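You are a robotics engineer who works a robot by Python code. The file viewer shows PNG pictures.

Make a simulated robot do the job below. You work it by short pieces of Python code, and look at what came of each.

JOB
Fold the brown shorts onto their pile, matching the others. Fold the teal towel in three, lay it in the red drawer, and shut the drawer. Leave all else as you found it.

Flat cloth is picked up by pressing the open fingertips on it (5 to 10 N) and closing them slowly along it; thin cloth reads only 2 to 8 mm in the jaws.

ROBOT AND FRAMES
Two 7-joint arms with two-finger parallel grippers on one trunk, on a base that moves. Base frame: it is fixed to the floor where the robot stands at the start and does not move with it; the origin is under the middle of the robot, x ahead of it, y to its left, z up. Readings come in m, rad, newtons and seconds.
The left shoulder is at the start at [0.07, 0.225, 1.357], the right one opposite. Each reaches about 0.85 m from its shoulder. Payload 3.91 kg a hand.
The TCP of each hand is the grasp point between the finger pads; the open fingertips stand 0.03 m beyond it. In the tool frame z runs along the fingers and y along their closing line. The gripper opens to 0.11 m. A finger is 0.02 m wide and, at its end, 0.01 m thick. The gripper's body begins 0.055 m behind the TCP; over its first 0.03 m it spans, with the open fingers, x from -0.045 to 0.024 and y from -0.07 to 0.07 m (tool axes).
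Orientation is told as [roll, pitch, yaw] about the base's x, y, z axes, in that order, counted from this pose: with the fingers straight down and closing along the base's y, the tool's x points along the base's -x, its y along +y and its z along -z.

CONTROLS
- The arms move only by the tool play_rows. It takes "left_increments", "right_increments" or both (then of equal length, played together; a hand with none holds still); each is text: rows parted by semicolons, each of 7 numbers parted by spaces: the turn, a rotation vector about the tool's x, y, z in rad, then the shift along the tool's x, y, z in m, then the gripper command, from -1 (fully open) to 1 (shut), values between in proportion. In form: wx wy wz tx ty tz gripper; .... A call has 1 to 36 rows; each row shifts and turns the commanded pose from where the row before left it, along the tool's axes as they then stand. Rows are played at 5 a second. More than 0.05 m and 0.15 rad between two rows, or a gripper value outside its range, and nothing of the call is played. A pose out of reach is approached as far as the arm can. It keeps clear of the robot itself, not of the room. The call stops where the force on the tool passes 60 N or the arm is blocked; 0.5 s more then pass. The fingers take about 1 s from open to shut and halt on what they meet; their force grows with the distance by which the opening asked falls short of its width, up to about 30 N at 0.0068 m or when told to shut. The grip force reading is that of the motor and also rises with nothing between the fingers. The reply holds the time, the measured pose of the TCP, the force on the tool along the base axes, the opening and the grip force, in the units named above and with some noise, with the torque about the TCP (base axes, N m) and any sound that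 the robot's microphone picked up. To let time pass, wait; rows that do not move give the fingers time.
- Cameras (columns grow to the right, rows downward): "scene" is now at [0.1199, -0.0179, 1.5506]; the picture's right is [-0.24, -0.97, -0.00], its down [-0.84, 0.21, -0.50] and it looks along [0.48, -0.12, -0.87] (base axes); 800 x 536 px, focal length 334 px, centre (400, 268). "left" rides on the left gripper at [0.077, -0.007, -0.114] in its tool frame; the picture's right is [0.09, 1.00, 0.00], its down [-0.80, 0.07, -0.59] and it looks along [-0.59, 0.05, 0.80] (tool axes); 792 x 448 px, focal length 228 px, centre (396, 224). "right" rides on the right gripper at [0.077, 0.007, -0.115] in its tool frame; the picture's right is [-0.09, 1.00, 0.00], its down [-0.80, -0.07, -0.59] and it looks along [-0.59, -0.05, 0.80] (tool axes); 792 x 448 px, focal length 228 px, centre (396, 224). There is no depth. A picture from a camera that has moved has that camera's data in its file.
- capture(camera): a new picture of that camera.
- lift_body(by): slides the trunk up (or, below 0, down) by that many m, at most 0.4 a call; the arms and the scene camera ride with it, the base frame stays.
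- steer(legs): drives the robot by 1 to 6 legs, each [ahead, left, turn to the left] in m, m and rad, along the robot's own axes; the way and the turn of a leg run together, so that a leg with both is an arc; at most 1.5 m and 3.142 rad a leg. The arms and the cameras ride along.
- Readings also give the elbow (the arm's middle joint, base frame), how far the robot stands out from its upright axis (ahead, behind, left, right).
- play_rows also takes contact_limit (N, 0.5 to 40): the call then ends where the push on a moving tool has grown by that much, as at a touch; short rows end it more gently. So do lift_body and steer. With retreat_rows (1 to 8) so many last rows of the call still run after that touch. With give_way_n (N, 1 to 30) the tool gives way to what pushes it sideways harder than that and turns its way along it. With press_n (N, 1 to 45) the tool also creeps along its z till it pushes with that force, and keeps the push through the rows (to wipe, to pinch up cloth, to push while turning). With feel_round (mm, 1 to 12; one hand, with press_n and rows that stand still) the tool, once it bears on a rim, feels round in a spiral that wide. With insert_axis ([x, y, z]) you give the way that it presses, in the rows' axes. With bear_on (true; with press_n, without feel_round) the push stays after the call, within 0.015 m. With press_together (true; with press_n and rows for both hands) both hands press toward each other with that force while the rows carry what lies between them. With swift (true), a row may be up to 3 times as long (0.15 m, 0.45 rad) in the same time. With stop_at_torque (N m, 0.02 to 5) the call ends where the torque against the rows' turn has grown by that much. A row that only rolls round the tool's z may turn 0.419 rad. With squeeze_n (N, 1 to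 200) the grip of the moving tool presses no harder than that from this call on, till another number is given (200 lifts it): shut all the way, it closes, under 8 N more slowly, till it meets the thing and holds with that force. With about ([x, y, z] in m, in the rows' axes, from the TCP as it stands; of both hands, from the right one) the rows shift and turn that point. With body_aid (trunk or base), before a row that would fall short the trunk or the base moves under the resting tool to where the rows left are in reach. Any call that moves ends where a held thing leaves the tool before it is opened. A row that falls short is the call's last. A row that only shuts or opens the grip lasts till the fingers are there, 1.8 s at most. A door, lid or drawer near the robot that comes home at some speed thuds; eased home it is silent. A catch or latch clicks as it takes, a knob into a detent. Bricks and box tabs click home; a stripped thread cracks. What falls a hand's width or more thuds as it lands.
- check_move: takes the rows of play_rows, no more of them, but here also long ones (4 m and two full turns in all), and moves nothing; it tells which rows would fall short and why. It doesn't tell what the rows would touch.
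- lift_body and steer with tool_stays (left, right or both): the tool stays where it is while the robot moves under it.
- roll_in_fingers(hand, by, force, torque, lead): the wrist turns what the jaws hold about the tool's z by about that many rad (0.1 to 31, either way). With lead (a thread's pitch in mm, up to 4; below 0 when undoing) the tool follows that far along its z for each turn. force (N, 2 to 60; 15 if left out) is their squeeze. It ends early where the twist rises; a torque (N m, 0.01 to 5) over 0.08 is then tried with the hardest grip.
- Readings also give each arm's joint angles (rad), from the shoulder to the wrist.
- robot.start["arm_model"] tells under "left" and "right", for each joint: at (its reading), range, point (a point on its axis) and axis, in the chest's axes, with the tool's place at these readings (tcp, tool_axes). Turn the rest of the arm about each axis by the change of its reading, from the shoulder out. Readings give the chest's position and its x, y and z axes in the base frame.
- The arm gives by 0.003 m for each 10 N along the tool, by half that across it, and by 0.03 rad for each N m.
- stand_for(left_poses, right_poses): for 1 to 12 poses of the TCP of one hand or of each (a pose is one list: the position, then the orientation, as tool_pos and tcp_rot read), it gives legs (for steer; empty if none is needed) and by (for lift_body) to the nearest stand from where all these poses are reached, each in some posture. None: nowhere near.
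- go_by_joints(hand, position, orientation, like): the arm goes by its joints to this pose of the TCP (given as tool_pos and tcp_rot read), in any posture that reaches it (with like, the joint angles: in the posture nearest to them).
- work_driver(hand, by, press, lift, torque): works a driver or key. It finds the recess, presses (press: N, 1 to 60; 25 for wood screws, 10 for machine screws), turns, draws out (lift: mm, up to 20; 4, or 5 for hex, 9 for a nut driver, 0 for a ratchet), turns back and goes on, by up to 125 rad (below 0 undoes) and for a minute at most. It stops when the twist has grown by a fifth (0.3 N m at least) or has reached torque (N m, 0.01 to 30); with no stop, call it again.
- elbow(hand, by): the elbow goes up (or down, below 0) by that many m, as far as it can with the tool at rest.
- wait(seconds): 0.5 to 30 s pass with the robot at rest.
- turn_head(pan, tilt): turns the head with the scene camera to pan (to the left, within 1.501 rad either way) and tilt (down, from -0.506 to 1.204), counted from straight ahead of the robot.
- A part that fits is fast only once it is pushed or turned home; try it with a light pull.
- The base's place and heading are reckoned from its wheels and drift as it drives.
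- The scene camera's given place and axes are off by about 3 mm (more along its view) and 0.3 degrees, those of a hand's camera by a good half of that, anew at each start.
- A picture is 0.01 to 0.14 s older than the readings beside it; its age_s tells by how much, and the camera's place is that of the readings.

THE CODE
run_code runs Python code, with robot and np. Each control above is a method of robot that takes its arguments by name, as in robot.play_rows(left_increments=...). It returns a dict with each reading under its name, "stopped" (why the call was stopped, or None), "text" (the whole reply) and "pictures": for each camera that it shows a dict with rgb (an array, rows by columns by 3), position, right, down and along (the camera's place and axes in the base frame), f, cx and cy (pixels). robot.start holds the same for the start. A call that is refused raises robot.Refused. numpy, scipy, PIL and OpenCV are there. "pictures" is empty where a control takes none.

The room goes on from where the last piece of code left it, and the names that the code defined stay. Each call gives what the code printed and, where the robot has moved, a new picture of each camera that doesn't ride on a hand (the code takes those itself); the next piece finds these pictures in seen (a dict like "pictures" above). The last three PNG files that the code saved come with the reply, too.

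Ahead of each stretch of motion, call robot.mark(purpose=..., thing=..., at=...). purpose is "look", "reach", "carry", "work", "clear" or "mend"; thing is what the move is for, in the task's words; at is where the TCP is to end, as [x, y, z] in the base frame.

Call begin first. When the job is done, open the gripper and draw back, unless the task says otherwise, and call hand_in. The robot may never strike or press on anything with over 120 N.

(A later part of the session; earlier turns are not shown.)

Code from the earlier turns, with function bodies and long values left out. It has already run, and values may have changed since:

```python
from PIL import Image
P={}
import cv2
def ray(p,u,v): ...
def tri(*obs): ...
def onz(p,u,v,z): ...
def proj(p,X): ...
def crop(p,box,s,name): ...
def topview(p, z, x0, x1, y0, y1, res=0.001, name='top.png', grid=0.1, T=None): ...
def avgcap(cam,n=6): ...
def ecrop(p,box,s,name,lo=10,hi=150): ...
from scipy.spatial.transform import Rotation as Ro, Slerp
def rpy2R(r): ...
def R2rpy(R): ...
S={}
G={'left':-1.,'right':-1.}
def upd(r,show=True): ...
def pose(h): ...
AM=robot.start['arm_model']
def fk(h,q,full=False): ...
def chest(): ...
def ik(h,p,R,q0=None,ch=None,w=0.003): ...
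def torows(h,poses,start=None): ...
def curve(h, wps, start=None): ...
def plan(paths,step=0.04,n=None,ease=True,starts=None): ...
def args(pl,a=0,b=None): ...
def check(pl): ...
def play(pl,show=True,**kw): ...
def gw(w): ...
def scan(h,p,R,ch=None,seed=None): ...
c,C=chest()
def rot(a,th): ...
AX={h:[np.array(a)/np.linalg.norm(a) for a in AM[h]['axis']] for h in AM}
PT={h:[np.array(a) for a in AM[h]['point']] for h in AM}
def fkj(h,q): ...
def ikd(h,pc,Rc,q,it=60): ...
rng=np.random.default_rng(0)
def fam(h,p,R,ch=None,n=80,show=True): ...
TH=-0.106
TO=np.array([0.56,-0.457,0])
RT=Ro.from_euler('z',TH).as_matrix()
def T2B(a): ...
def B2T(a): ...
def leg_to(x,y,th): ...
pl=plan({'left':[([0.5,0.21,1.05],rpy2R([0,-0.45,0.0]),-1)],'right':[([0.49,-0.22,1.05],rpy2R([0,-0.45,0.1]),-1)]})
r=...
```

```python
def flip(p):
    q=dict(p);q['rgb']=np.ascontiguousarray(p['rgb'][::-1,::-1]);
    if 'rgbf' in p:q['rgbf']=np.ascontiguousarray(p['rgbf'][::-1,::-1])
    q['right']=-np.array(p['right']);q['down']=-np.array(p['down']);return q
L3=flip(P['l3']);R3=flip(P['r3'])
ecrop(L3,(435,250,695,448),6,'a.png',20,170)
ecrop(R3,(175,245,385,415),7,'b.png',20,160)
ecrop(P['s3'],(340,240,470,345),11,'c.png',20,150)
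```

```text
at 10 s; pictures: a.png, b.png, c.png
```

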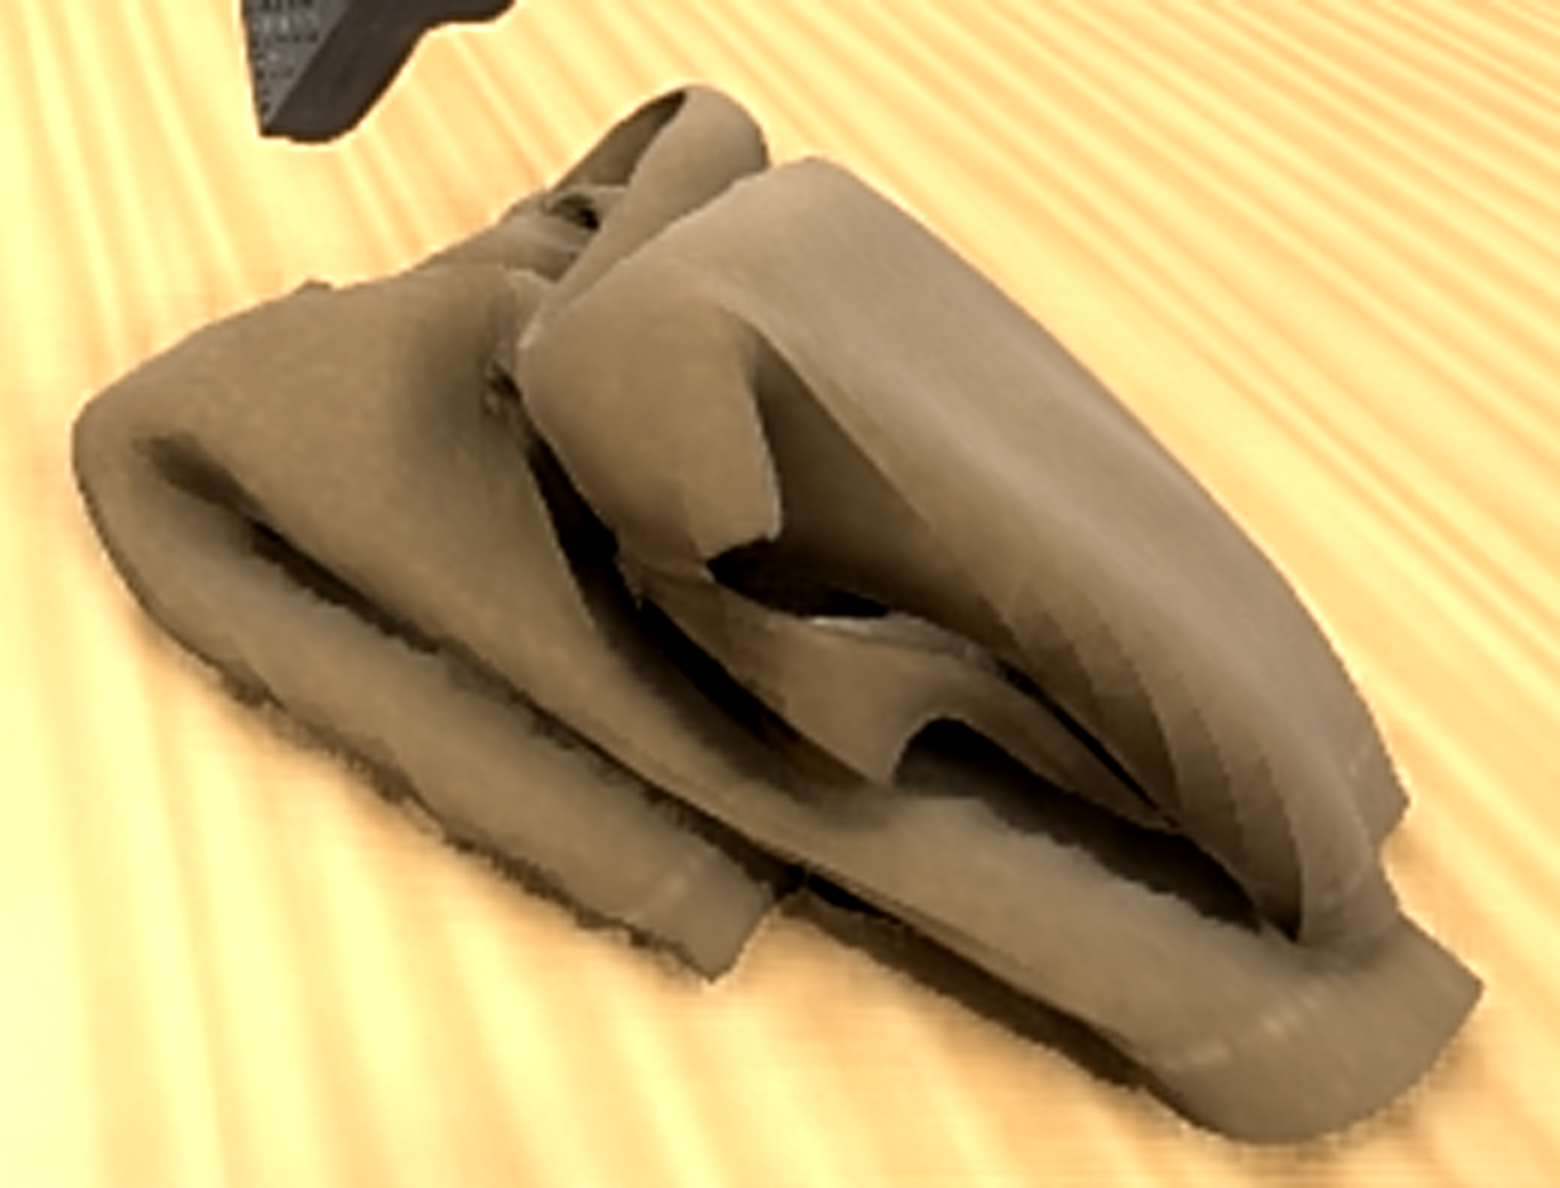

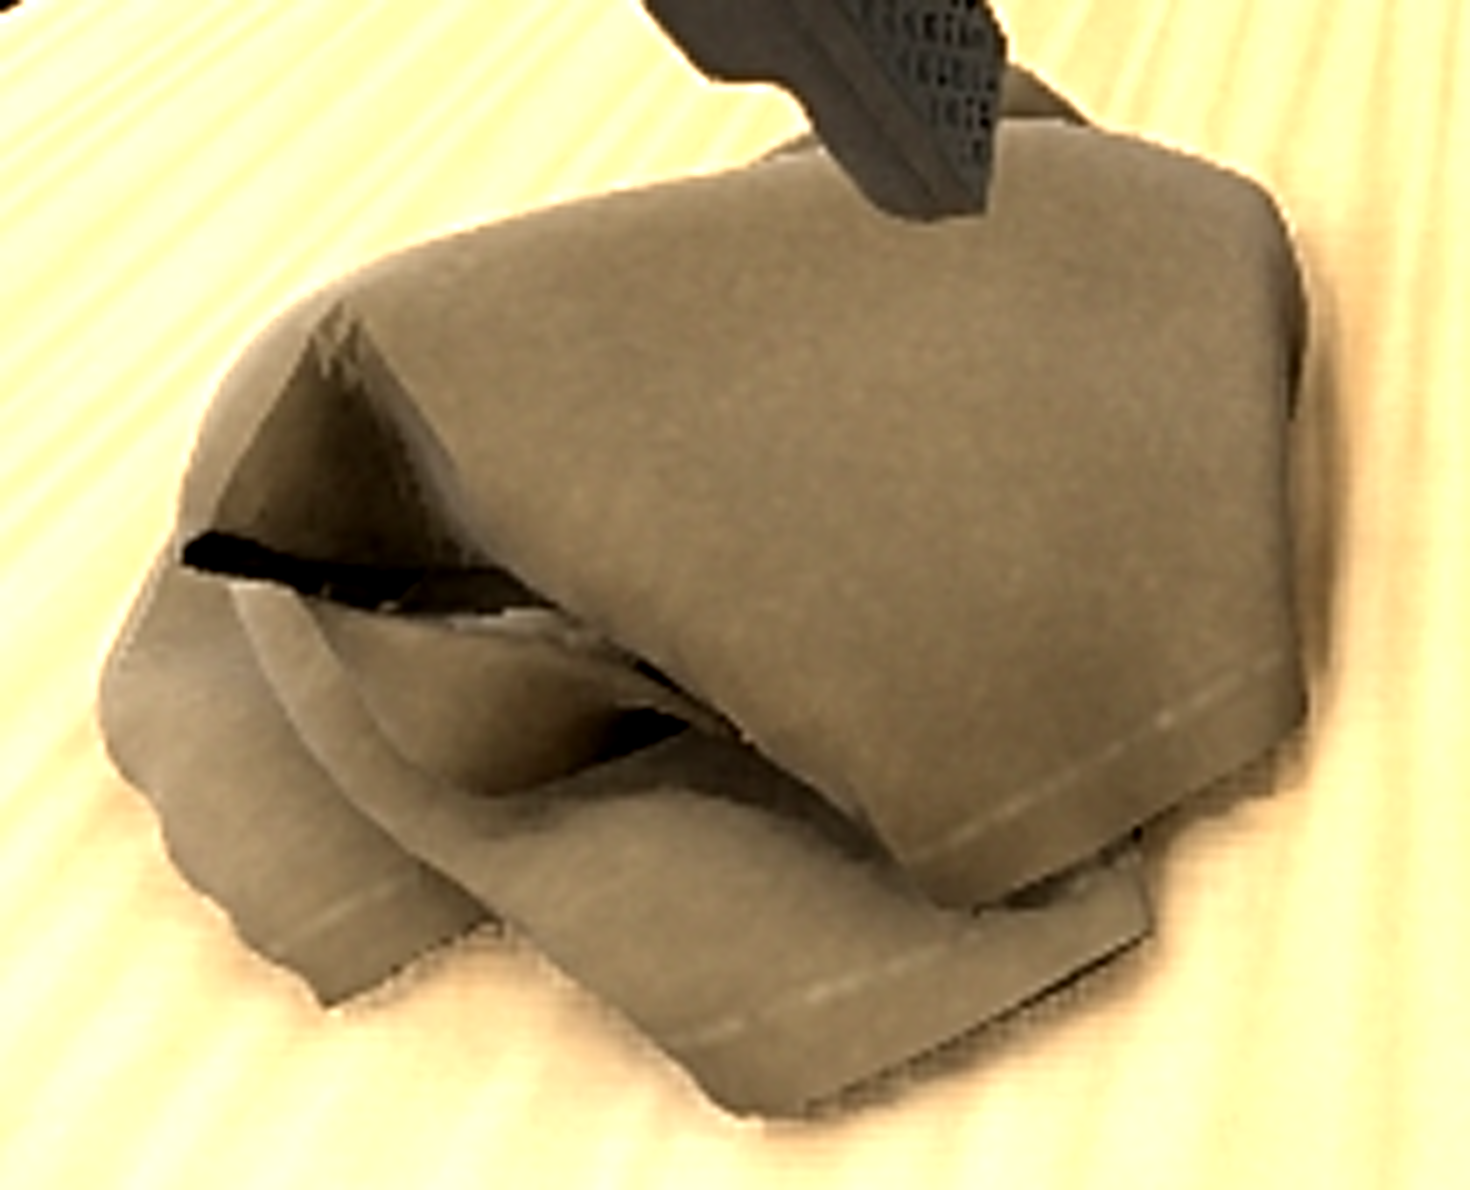

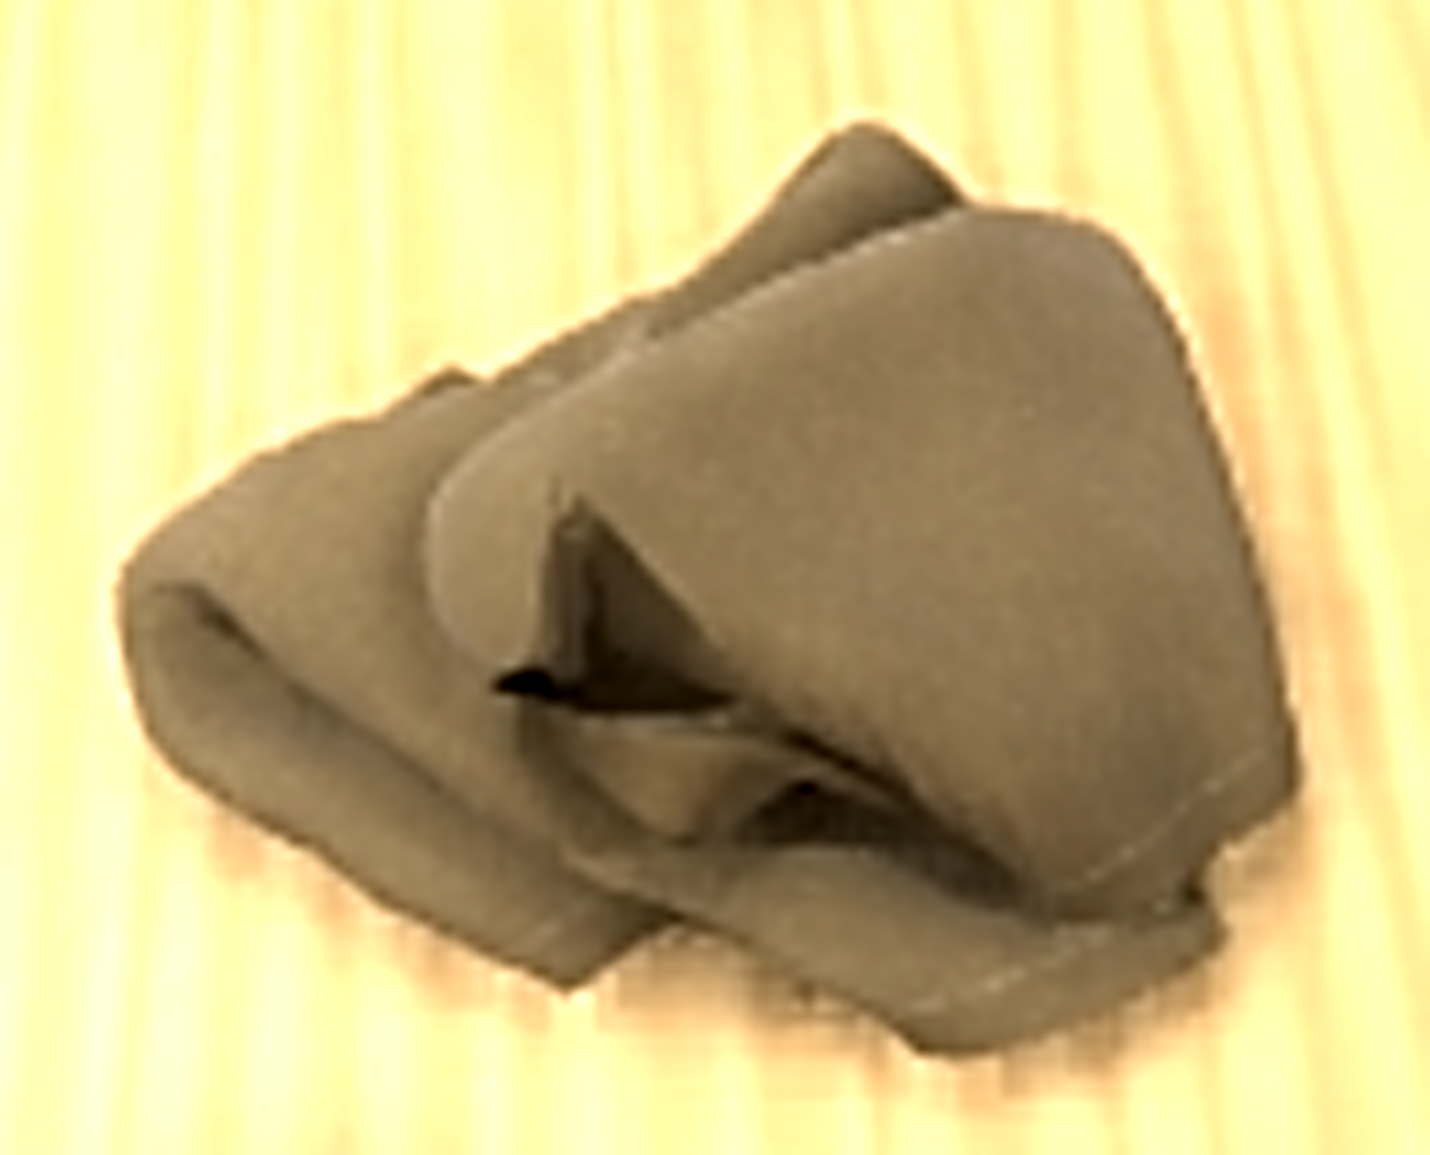

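```python
def l(a,b): return (L3,435+a/6,250+b/6)
def r_(a,b): return (R3,175+a/7,245+b/7)
def s_(a,b): return (P['s3'],340+a/11,240+b/11)
for n,o in dict(A=(l(712,980),r_(330,1005),s_(570,992)),B=(l(1482,988),r_(1150,930),s_(1225,940)),C=(l(1408,803),r_(1305,725),s_(1298,785)),D=(l(1270,1140),r_(760,1115),s_(950,1055)),E=(r_(945,908),s_(1060,915)),apex=(l(745,330),r_(340,305),s_(570,490)),notch=(l(705,565),r_(182,550),s_(492,688)),farcorner=(l(312,283),s_(455,368)),fartop=(l(700,88),s_(865,122)),leftfold=(l(75,440),s_(118,600))).items():
    x,e=tri(*o);print(n,x,B2T(x).round(3),e)
print('towel',tri((L3,1457/2,606/2),(R3,1007/2,546/2)))
R1=flip(P['r1'])
ecrop(R3,(585,210,792,325),7,'a.png',20,160)
ecrop(R1,(300,185,430,240),11,'b.png',20,160)
topview(P['s3'],0.795,0,0.8,0.3,1.8,0.001,'c.png',T=T2B);
```

```text
A [0.9292 0.8038 0.806 ] [0.234 1.293 0.806] [0.001, 0.0012, 0.0015]
B [0.9241 0.6531 0.8103] [0.245 1.142 0.81 ] [0.0008, 0.0014, 0.0017]
C [0.9611 0.6271 0.8092] [0.284 1.12  0.809] [0.0028, 0.0017, 0.0034]
D [0.9032 0.7183 0.8073] [0.217 1.205 0.807] [0.0019, 0.0026, 0.0034]
E [0.9333 0.6915 0.8101] [0.25  1.182 0.81 ] [0.0018, 0.0018]
apex [0.9918 0.7963 0.9157] [0.297 1.292 0.916] [0.0007, 0.0006, 0.001]
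notch [0.9604 0.816  0.8894] [0.263 1.308 0.889] [0.0012, 0.0012, 0.0016]
farcorner [1.1013 0.8184 0.8175] [0.403 1.326 0.817] [0.0011, 0.0011]
fartop [1.1145 0.7137 0.8835] [0.428 1.223 0.883] [0.0021, 0.0021]
leftfold [1.0394 0.905  0.8216] [0.333 1.405 0.822] [0.0012, 0.0012]
towel (array([1.1002, 0.3394, 0.8043]), [0.0011, 0.0011])
at 10 s; pictures: a.png, b.png, c.png
```

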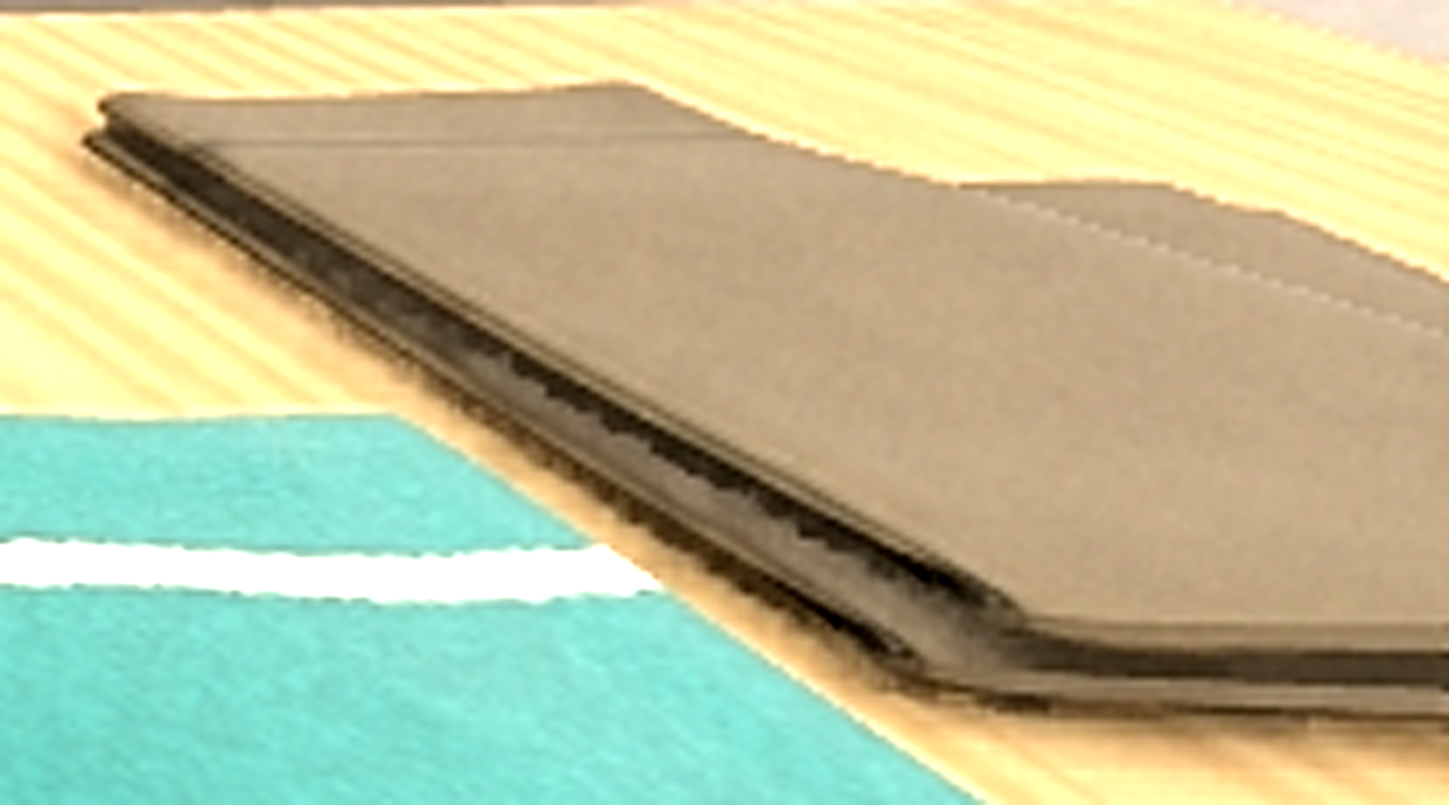

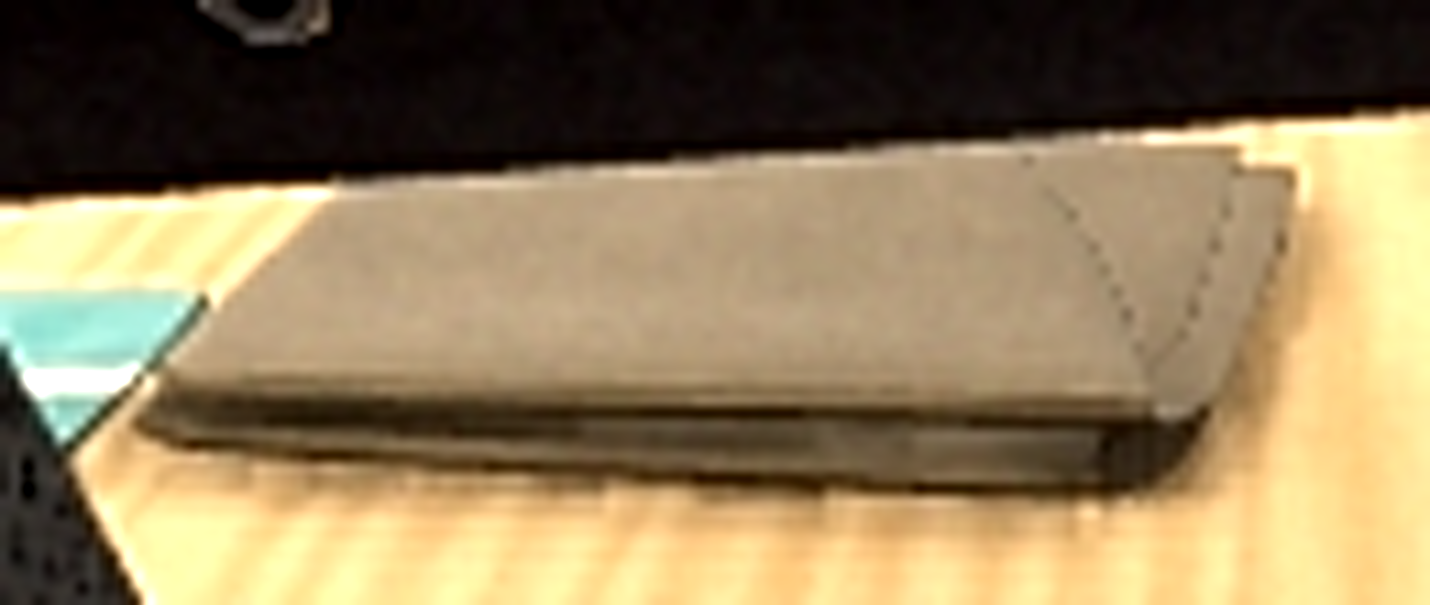

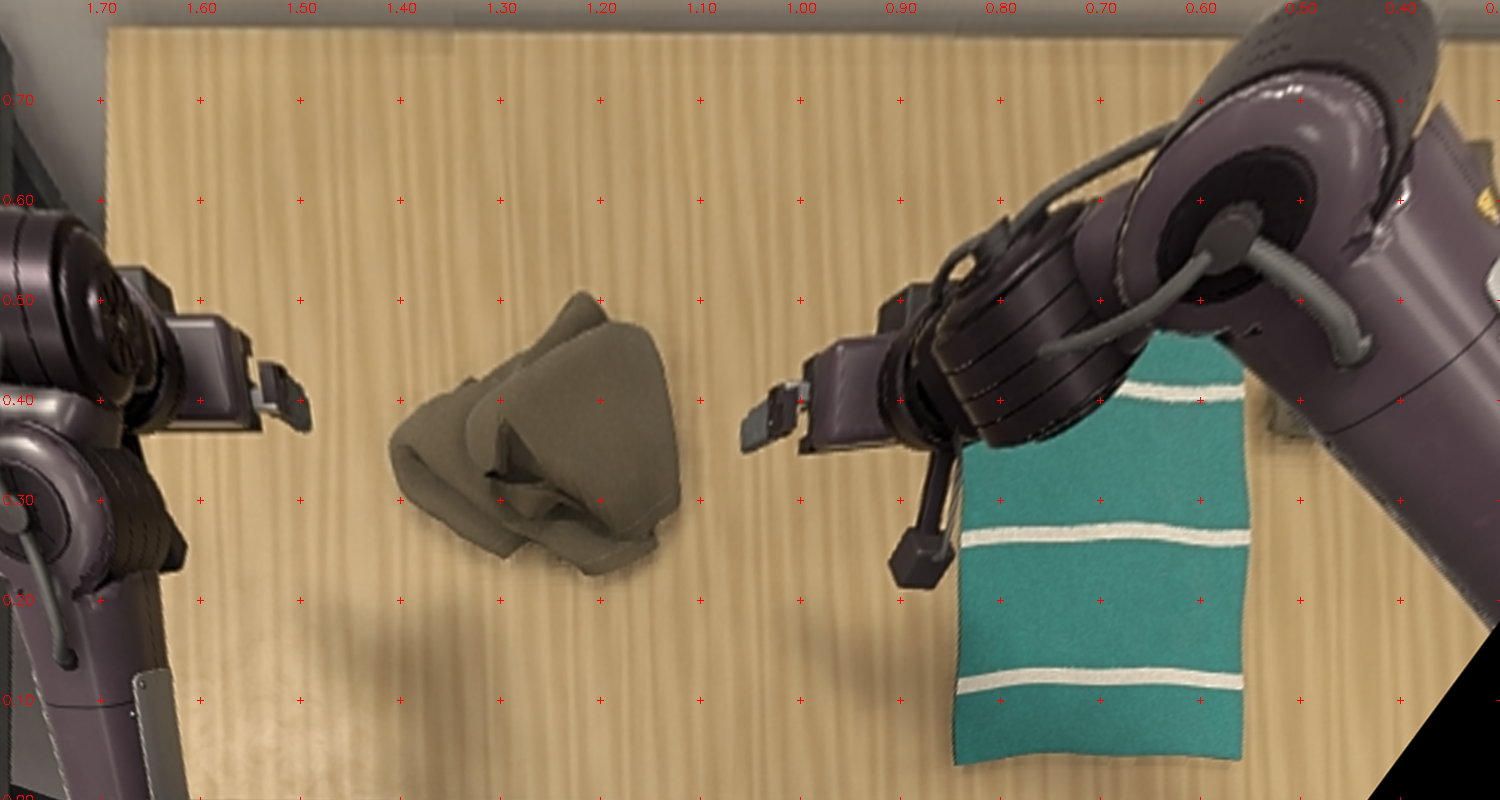

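```python
TZ=0.80
def TP(u,v,z,yaw=0,pit=0,g=-1,roll=0):
    # pose whose fingertip middle is at table coords (u,v) and base height z
    R=rpy2R([roll,pit,yaw+TH]);return (T2B([u,v,z])-0.03*R[:,2],R,g)
def tip(h):
    p,R=pose(h);return B2T(p+0.03*R[:,2])
def go(paths,purpose,thing,step=0.04,n=None,force=False,**kw):
    pl=plan(paths,step=step,n=n)
    r=check(pl)
    if 'every row' not in r['text'] and not force:
        print('NOT PLAYED');return None
    h=list(paths)[0]
    robot.mark(purpose=purpose,thing=thing,at=[float(x) for x in paths[h][-1][0]])
    return play(pl,**kw)
def handpics(hs=('left','right'),s=2,n=3):
    out={}
    for h in hs:
        p=flip(avgcap(h,n));out[h]=p
        Image.fromarray(p['rgb']).resize((int(792*s),int(448*s)),Image.BICUBIC).save(h+'.png')
    return out
# test the whole first move before playing its first part
g0=gw(0.07)
check(plan({'right':[TP(0.285,1.128,0.91,0.35,-0.15,g0),TP(0.298,1.135,0.80,0.35,-0.15,g0),TP(0.28,1.15,1.0,0.3,-0.5,1),TP(0.28,1.15,1.25,0.3,-1.0,1)]}))
r=go({'right':[TP(0.288,1.13,0.895,0.35,-0.15,g0)]},'reach','brown shorts')
H=handpics(('right',))
uv=proj(H['right'],T2B([[0.284,1.12,0.809],[0.298,1.135,0.81]]));print(uv*2)
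```

```text
CHECK 21 rows: every row is in reach
CHECK 7 rows: every row is in reach
t 12.2 stopped None
  left [0.9224, 0.9982, 1.0504] [-0.002, -0.452, -0.108] F [-0.8, 0.3, 0.4] w 0.1099 gf 0.1 q [0.002, 0.003, -0.024, 2.101, -0.061, -1.648, 0.084] elb [0.518, 1.055, 1.058]
  right [0.9616, 0.6358, 0.9251] [-0.003, -0.154, 0.244] F [-0.8, -2.0, -0.8] w 0.0699 gf 0.0 q [1.047, 0.459, -1.239, 1.145, -1.264, -0.487, 1.717] elb [0.68, 0.468, 1.225]
  ["right joints allow a turn about the tool's z of: [4.014, -5.411]"]
[[816.3582962  636.58567376]
 [793.62591969 601.41336378]]
at 12 s; pictures: scene, right.png
```

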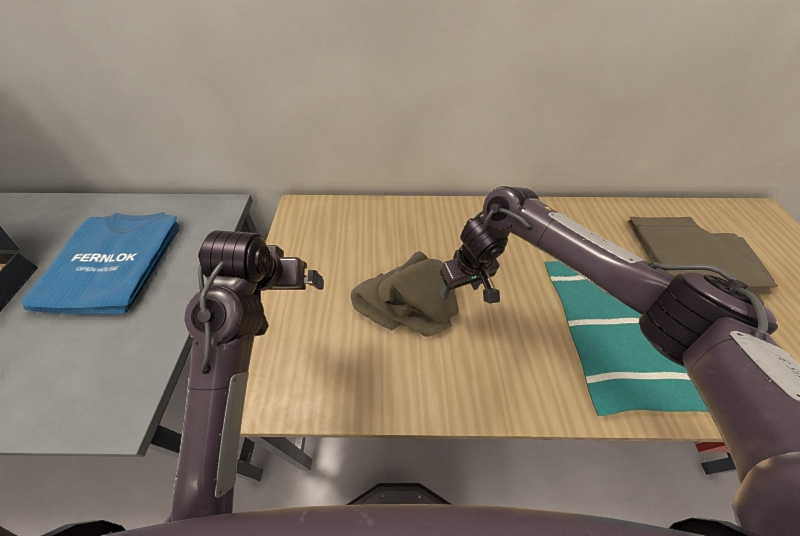

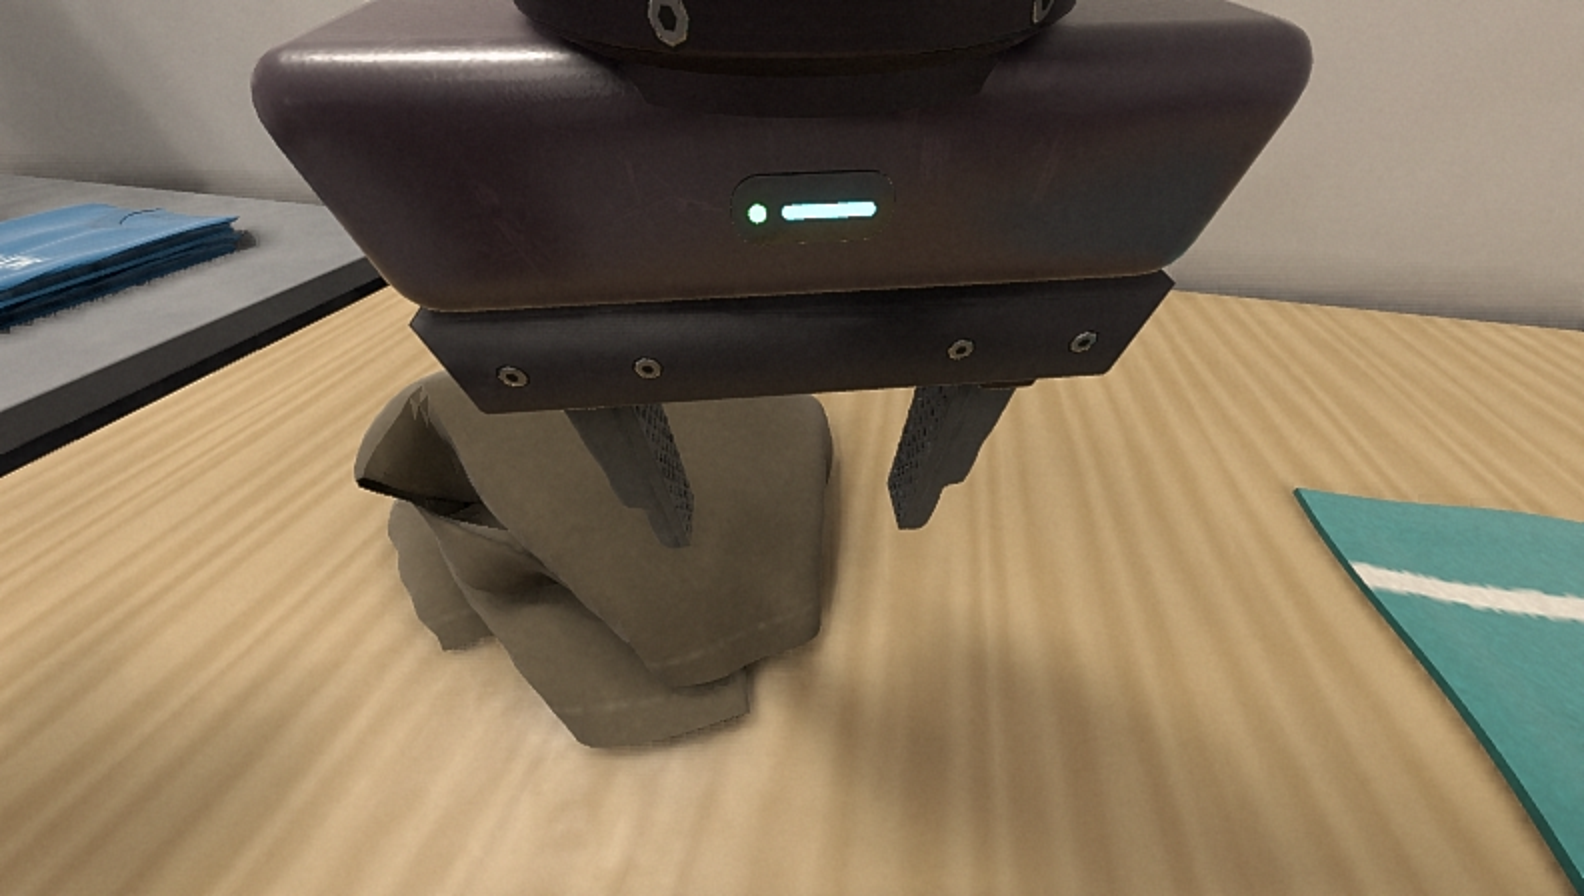

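```python
def still(gs): return ';'.join(f'0 0 0 0 0 0 {g:.3f}' for g in gs)
def pinch(hs,press=7,nwait=5,nclose=10,thing='brown shorts'):
    robot.mark(purpose='reach',thing=thing,at=[float(x) for x in pose(hs[0])[0]])
    kw={h+'_increments':still([G[h]]*nwait+list(np.linspace(G[h],1,nclose+1)[1:])+[1,1]) for h in hs}
    r=upd(robot.play_rows(**kw,press_n=press))
    for h in hs: G[h]=1.;print(h,'tip',tip(h).round(4))
    return r
r=go({'right':[TP(0.297,1.137,0.813,0.35,-0.15,g0)]},'reach','brown shorts',step=0.025)
if r and not r['stopped']:
    pinch(['right'],nwait=7)
H=handpics()
```

```text
CHECK 6 rows: every row is in reach
t 13.8 stopped None
  left [0.9224, 0.9984, 1.0505] [-0.002, -0.452, -0.108] F [-0.7, 0.3, 0.4] w 0.1099 gf 0.0 q [0.003, 0.003, -0.024, 2.1, -0.061, -1.648, 0.084] elb [0.519, 1.055, 1.058]
  right [0.9713, 0.6411, 0.8424] [0.002, -0.147, 0.244] F [0.2, -0.1, 0.7] w 0.0699 gf 0.1 q [0.977, 0.316, -1.306, 0.836, -1.044, -0.436, 1.511] elb [0.685, 0.509, 1.199]
  ["right joints allow a turn about the tool's z of: [3.491, -5.411]"]
t 18.9 stopped None
  left [0.9222, 0.9984, 1.0505] [-0.003, -0.452, -0.108] F [-1.1, 0.4, 0.5] w 0.1099 gf 0.0 q [0.005, 0.003, -0.024, 2.098, -0.061, -1.648, 0.082] elb [0.519, 1.055, 1.058]
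  right [0.9733, 0.6424, 0.8344] [0.007, -0.152, 0.243] F [-1.0, -1.8, 6.9] w 0.0081 gf 24.3 q [0.97, 0.295, -1.309, 0.791, -1.014, -0.422, 1.482] elb [0.686, 0.515, 1.197]
  ["right joints allow a turn about the tool's z of: [3.491, -5.236]"]
right tip [0.2989 1.1387 0.8047]
at 19 s; pictures: scene, left.png, right.png
```

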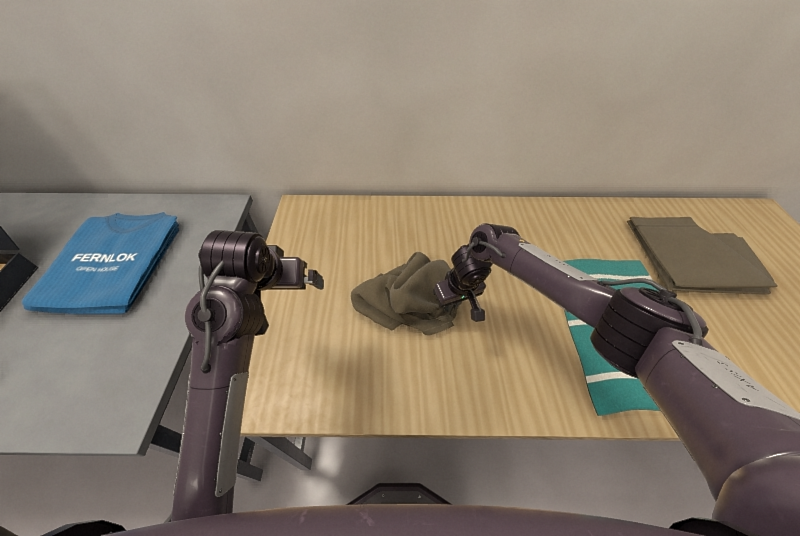

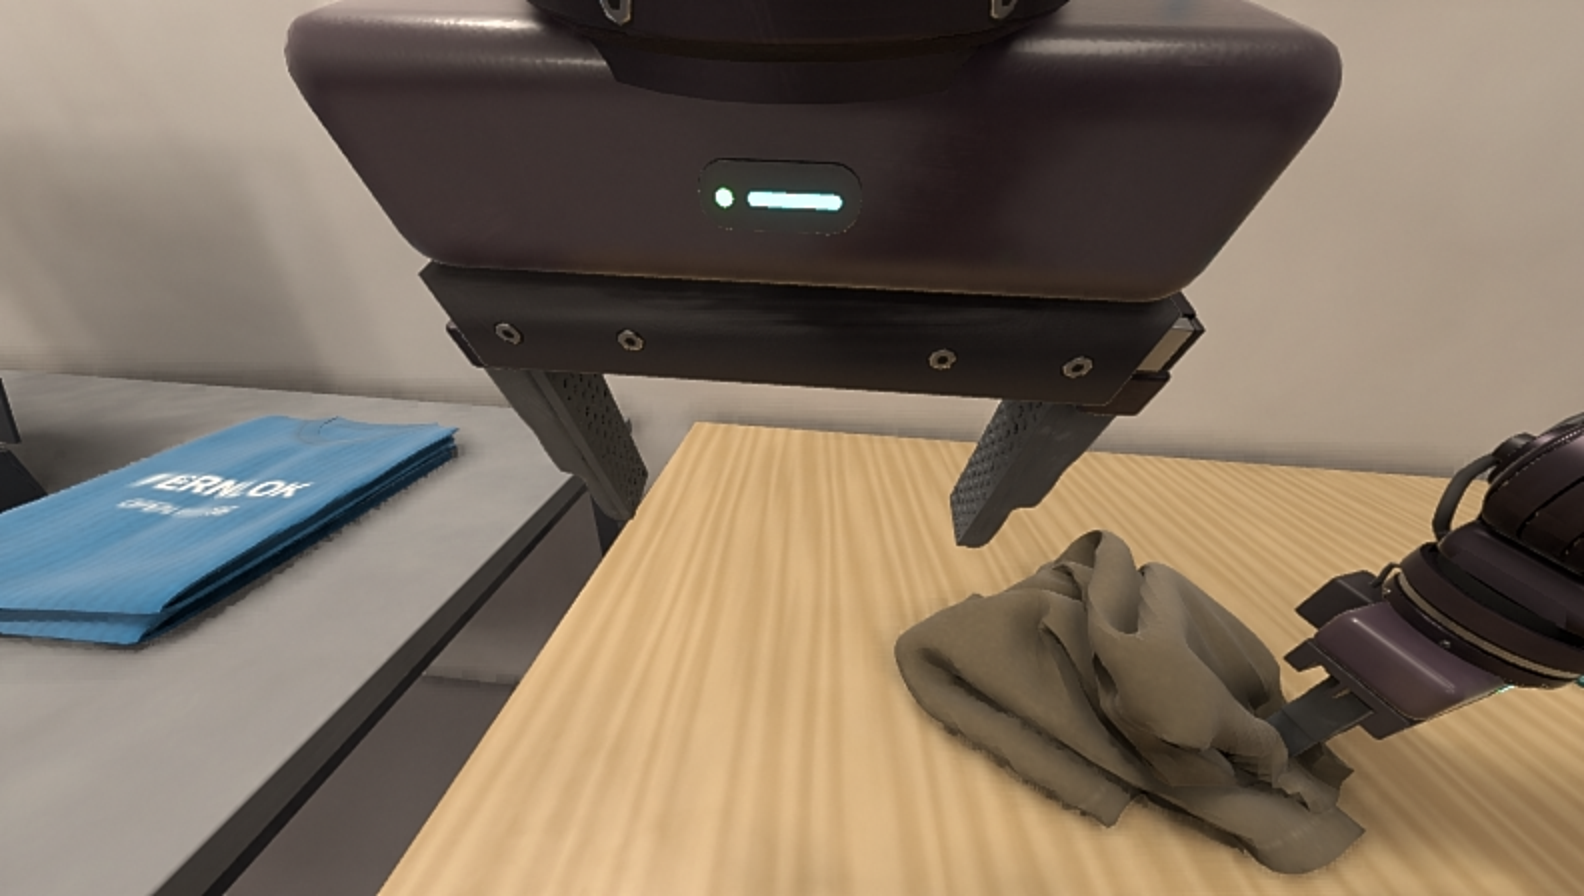

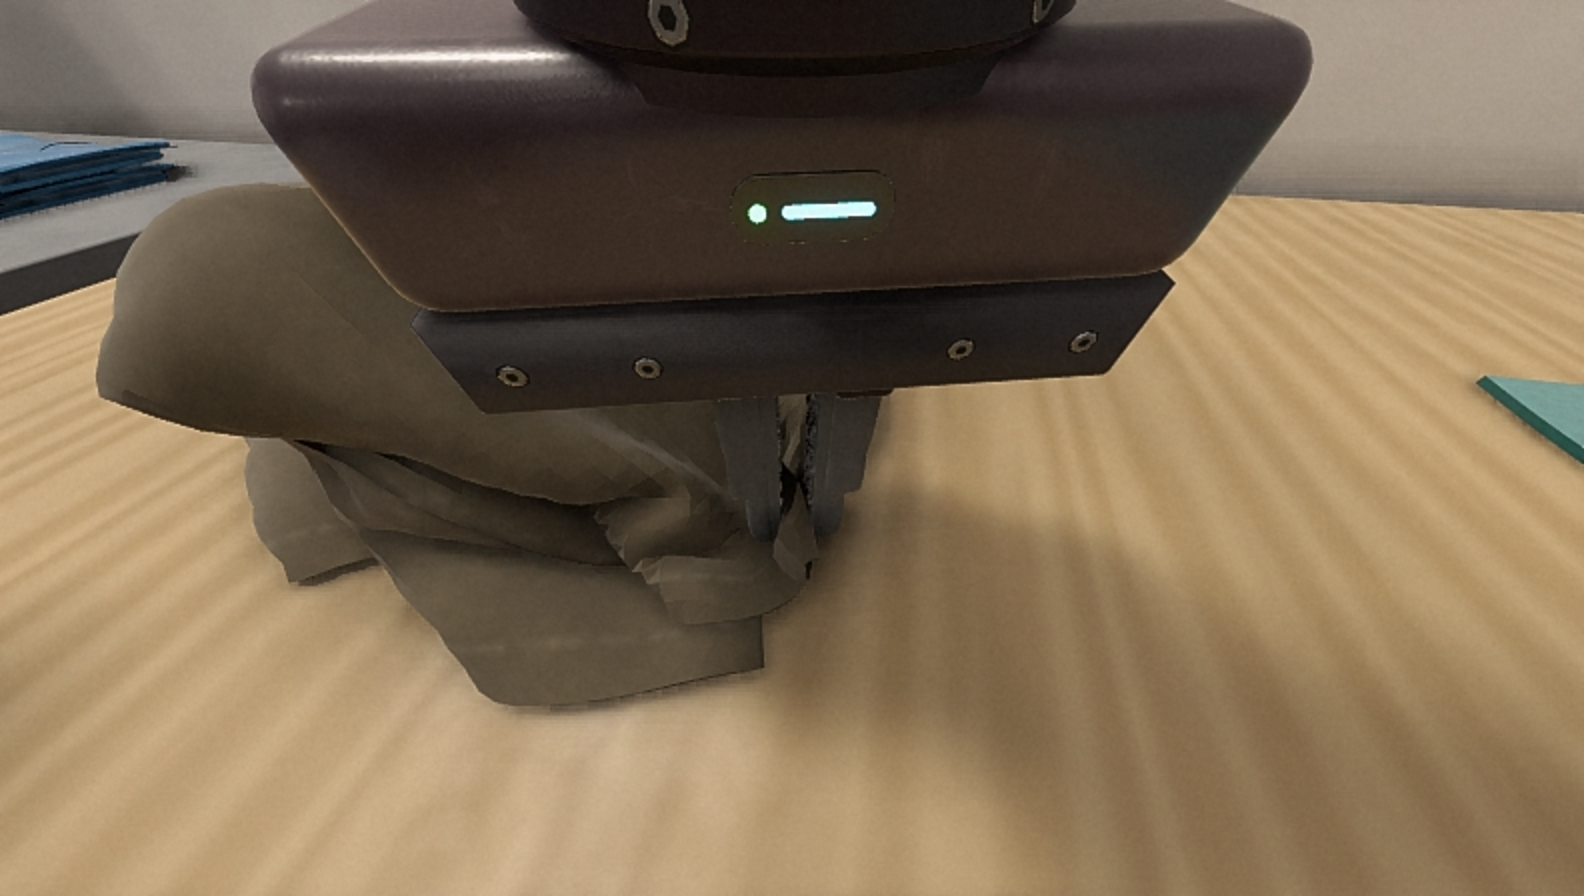

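```python
r=go({'right':[TP(0.30,1.13,0.95,0.33,-0.35,1),TP(0.32,1.12,1.22,0.3,-0.9,1)]},'work','brown shorts',step=0.035)
H=handpics()
```

```text
CHECK 14 rows: every row is in reach
t 22.1 stopped None
  left [0.9226, 0.9977, 1.0505] [-0.002, -0.45, -0.108] F [-1.3, 0.5, 0.5] w 0.1099 gf 0.0 q [0.005, 0.003, -0.024, 2.098, -0.061, -1.649, 0.082] elb [0.519, 1.055, 1.058]
  right [0.9749, 0.6193, 1.2364] [-0.005, -0.892, 0.195] F [1.3, 0.1, -2.9] w 0.0064 gf 18.9 q [1.168, 0.906, -0.874, 1.981, -1.213, -0.593, 1.993] elb [0.611, 0.364, 1.292]
  ["right joints allow a turn about the tool's z of: [1.047, -5.236]"]
at 23 s; pictures: scene, left.png, right.png
```

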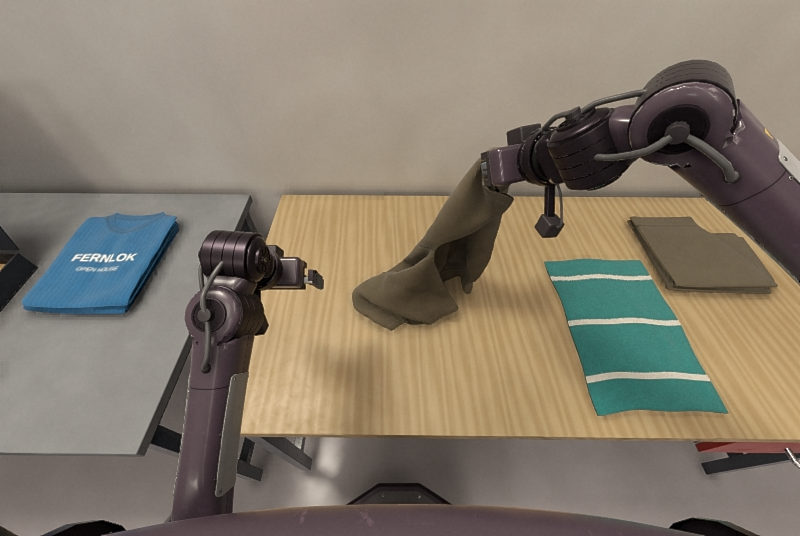

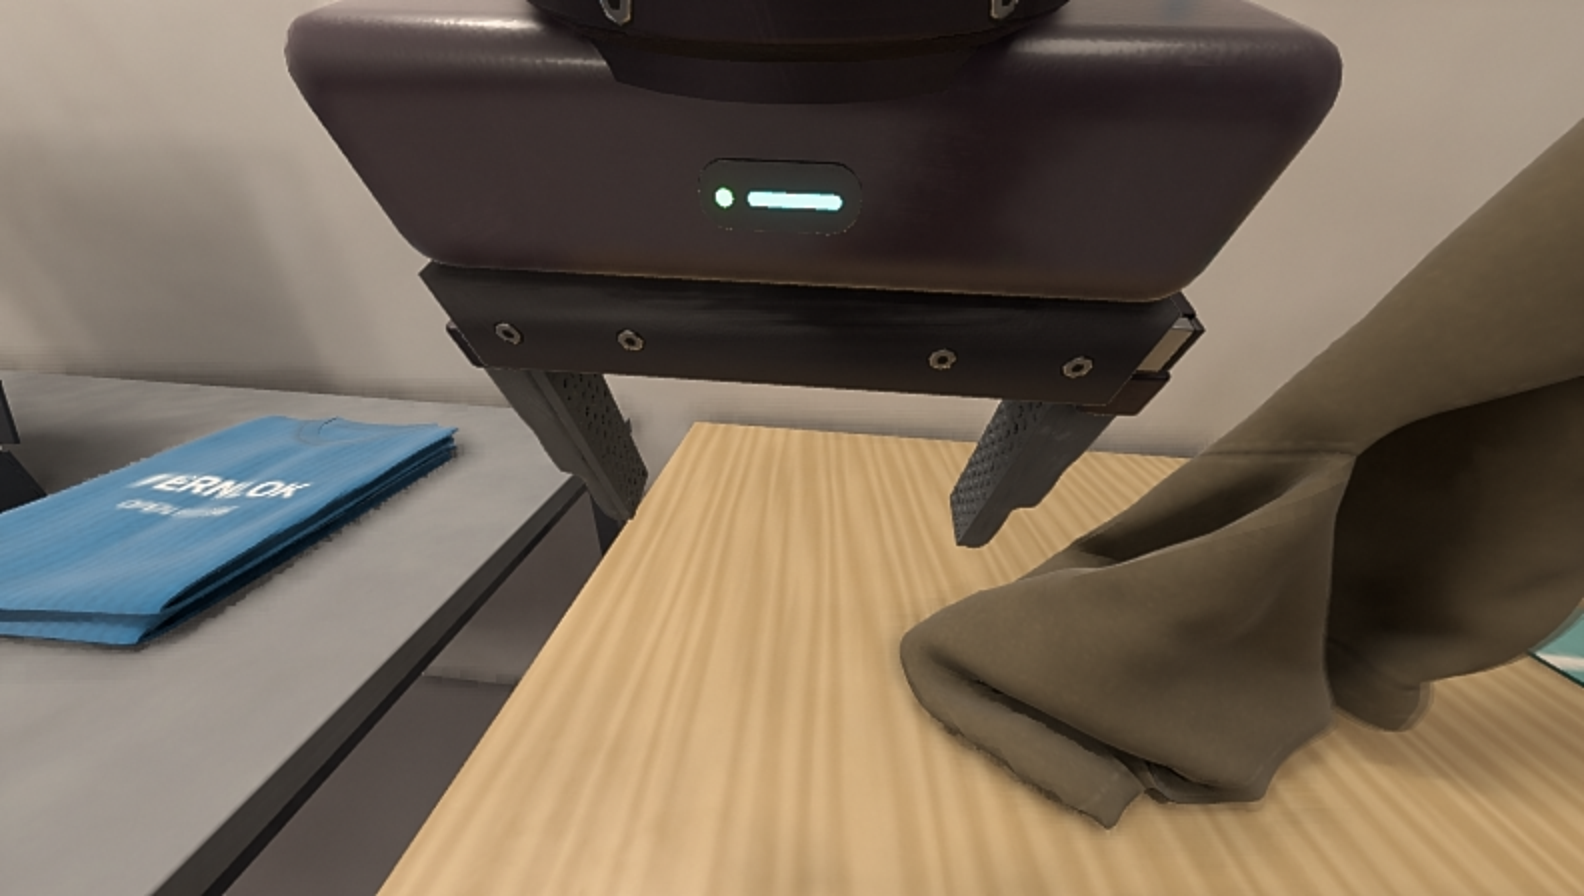

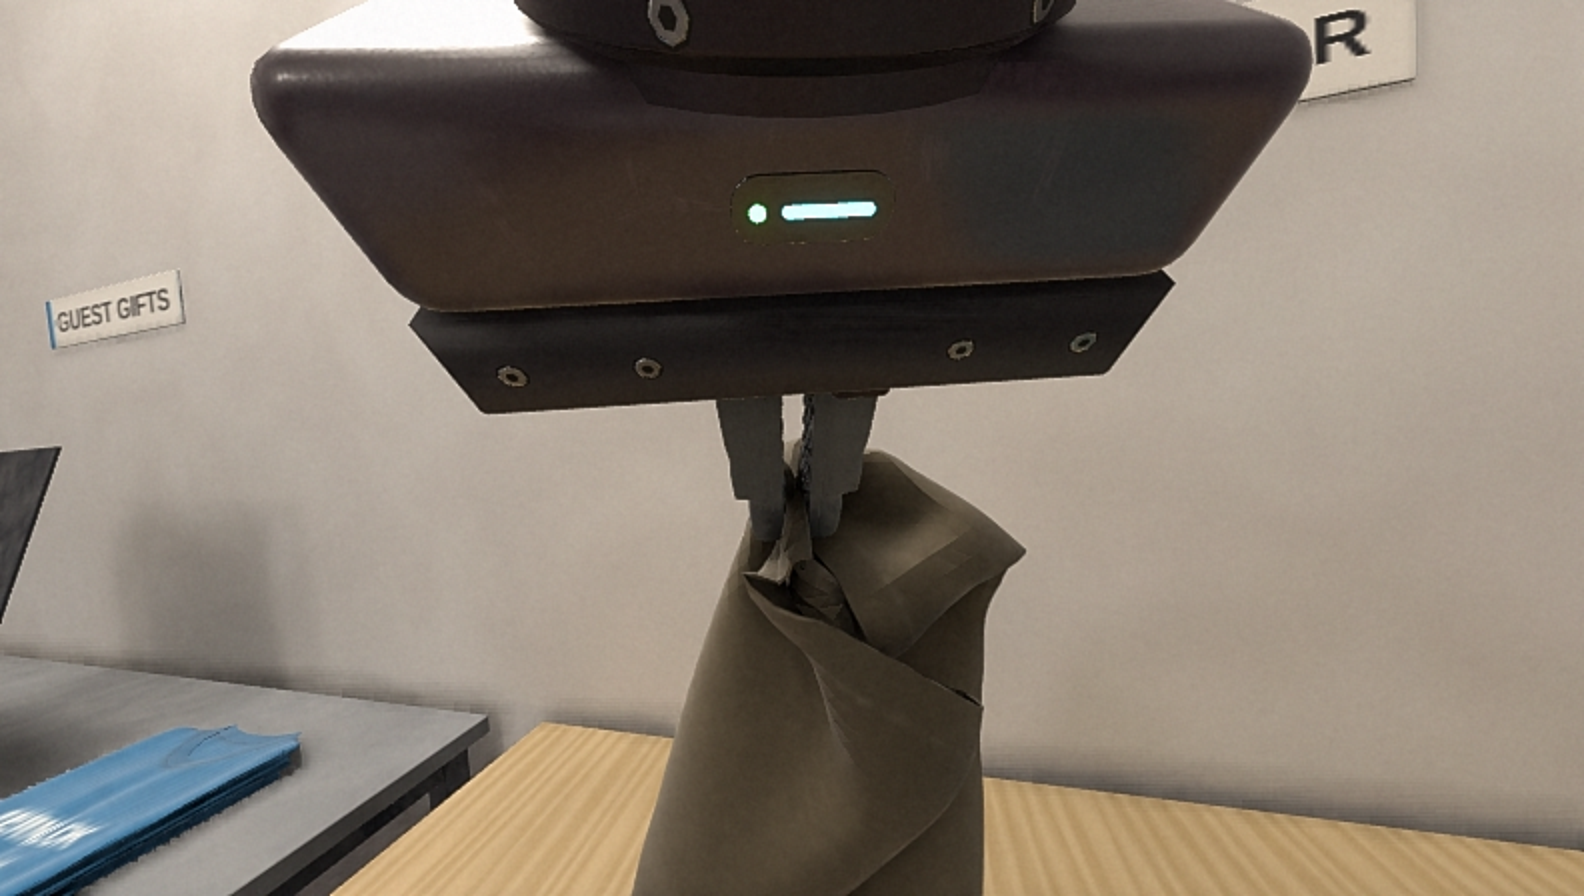

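```python
P['s4']=avgcap('scene',8);L4=flip(avgcap('left',8));R4=flip(avgcap('right',8))
ecrop(P['s4'],(340,140,540,345),6,'a.png',10,140)
ecrop(L4,(440,160,792,430),4,'b.png',10,140)
ecrop(R4,(300,200,540,448),5,'c.png',10,140)
```

```text
at 26 s; pictures: a.png, b.png, c.png
```

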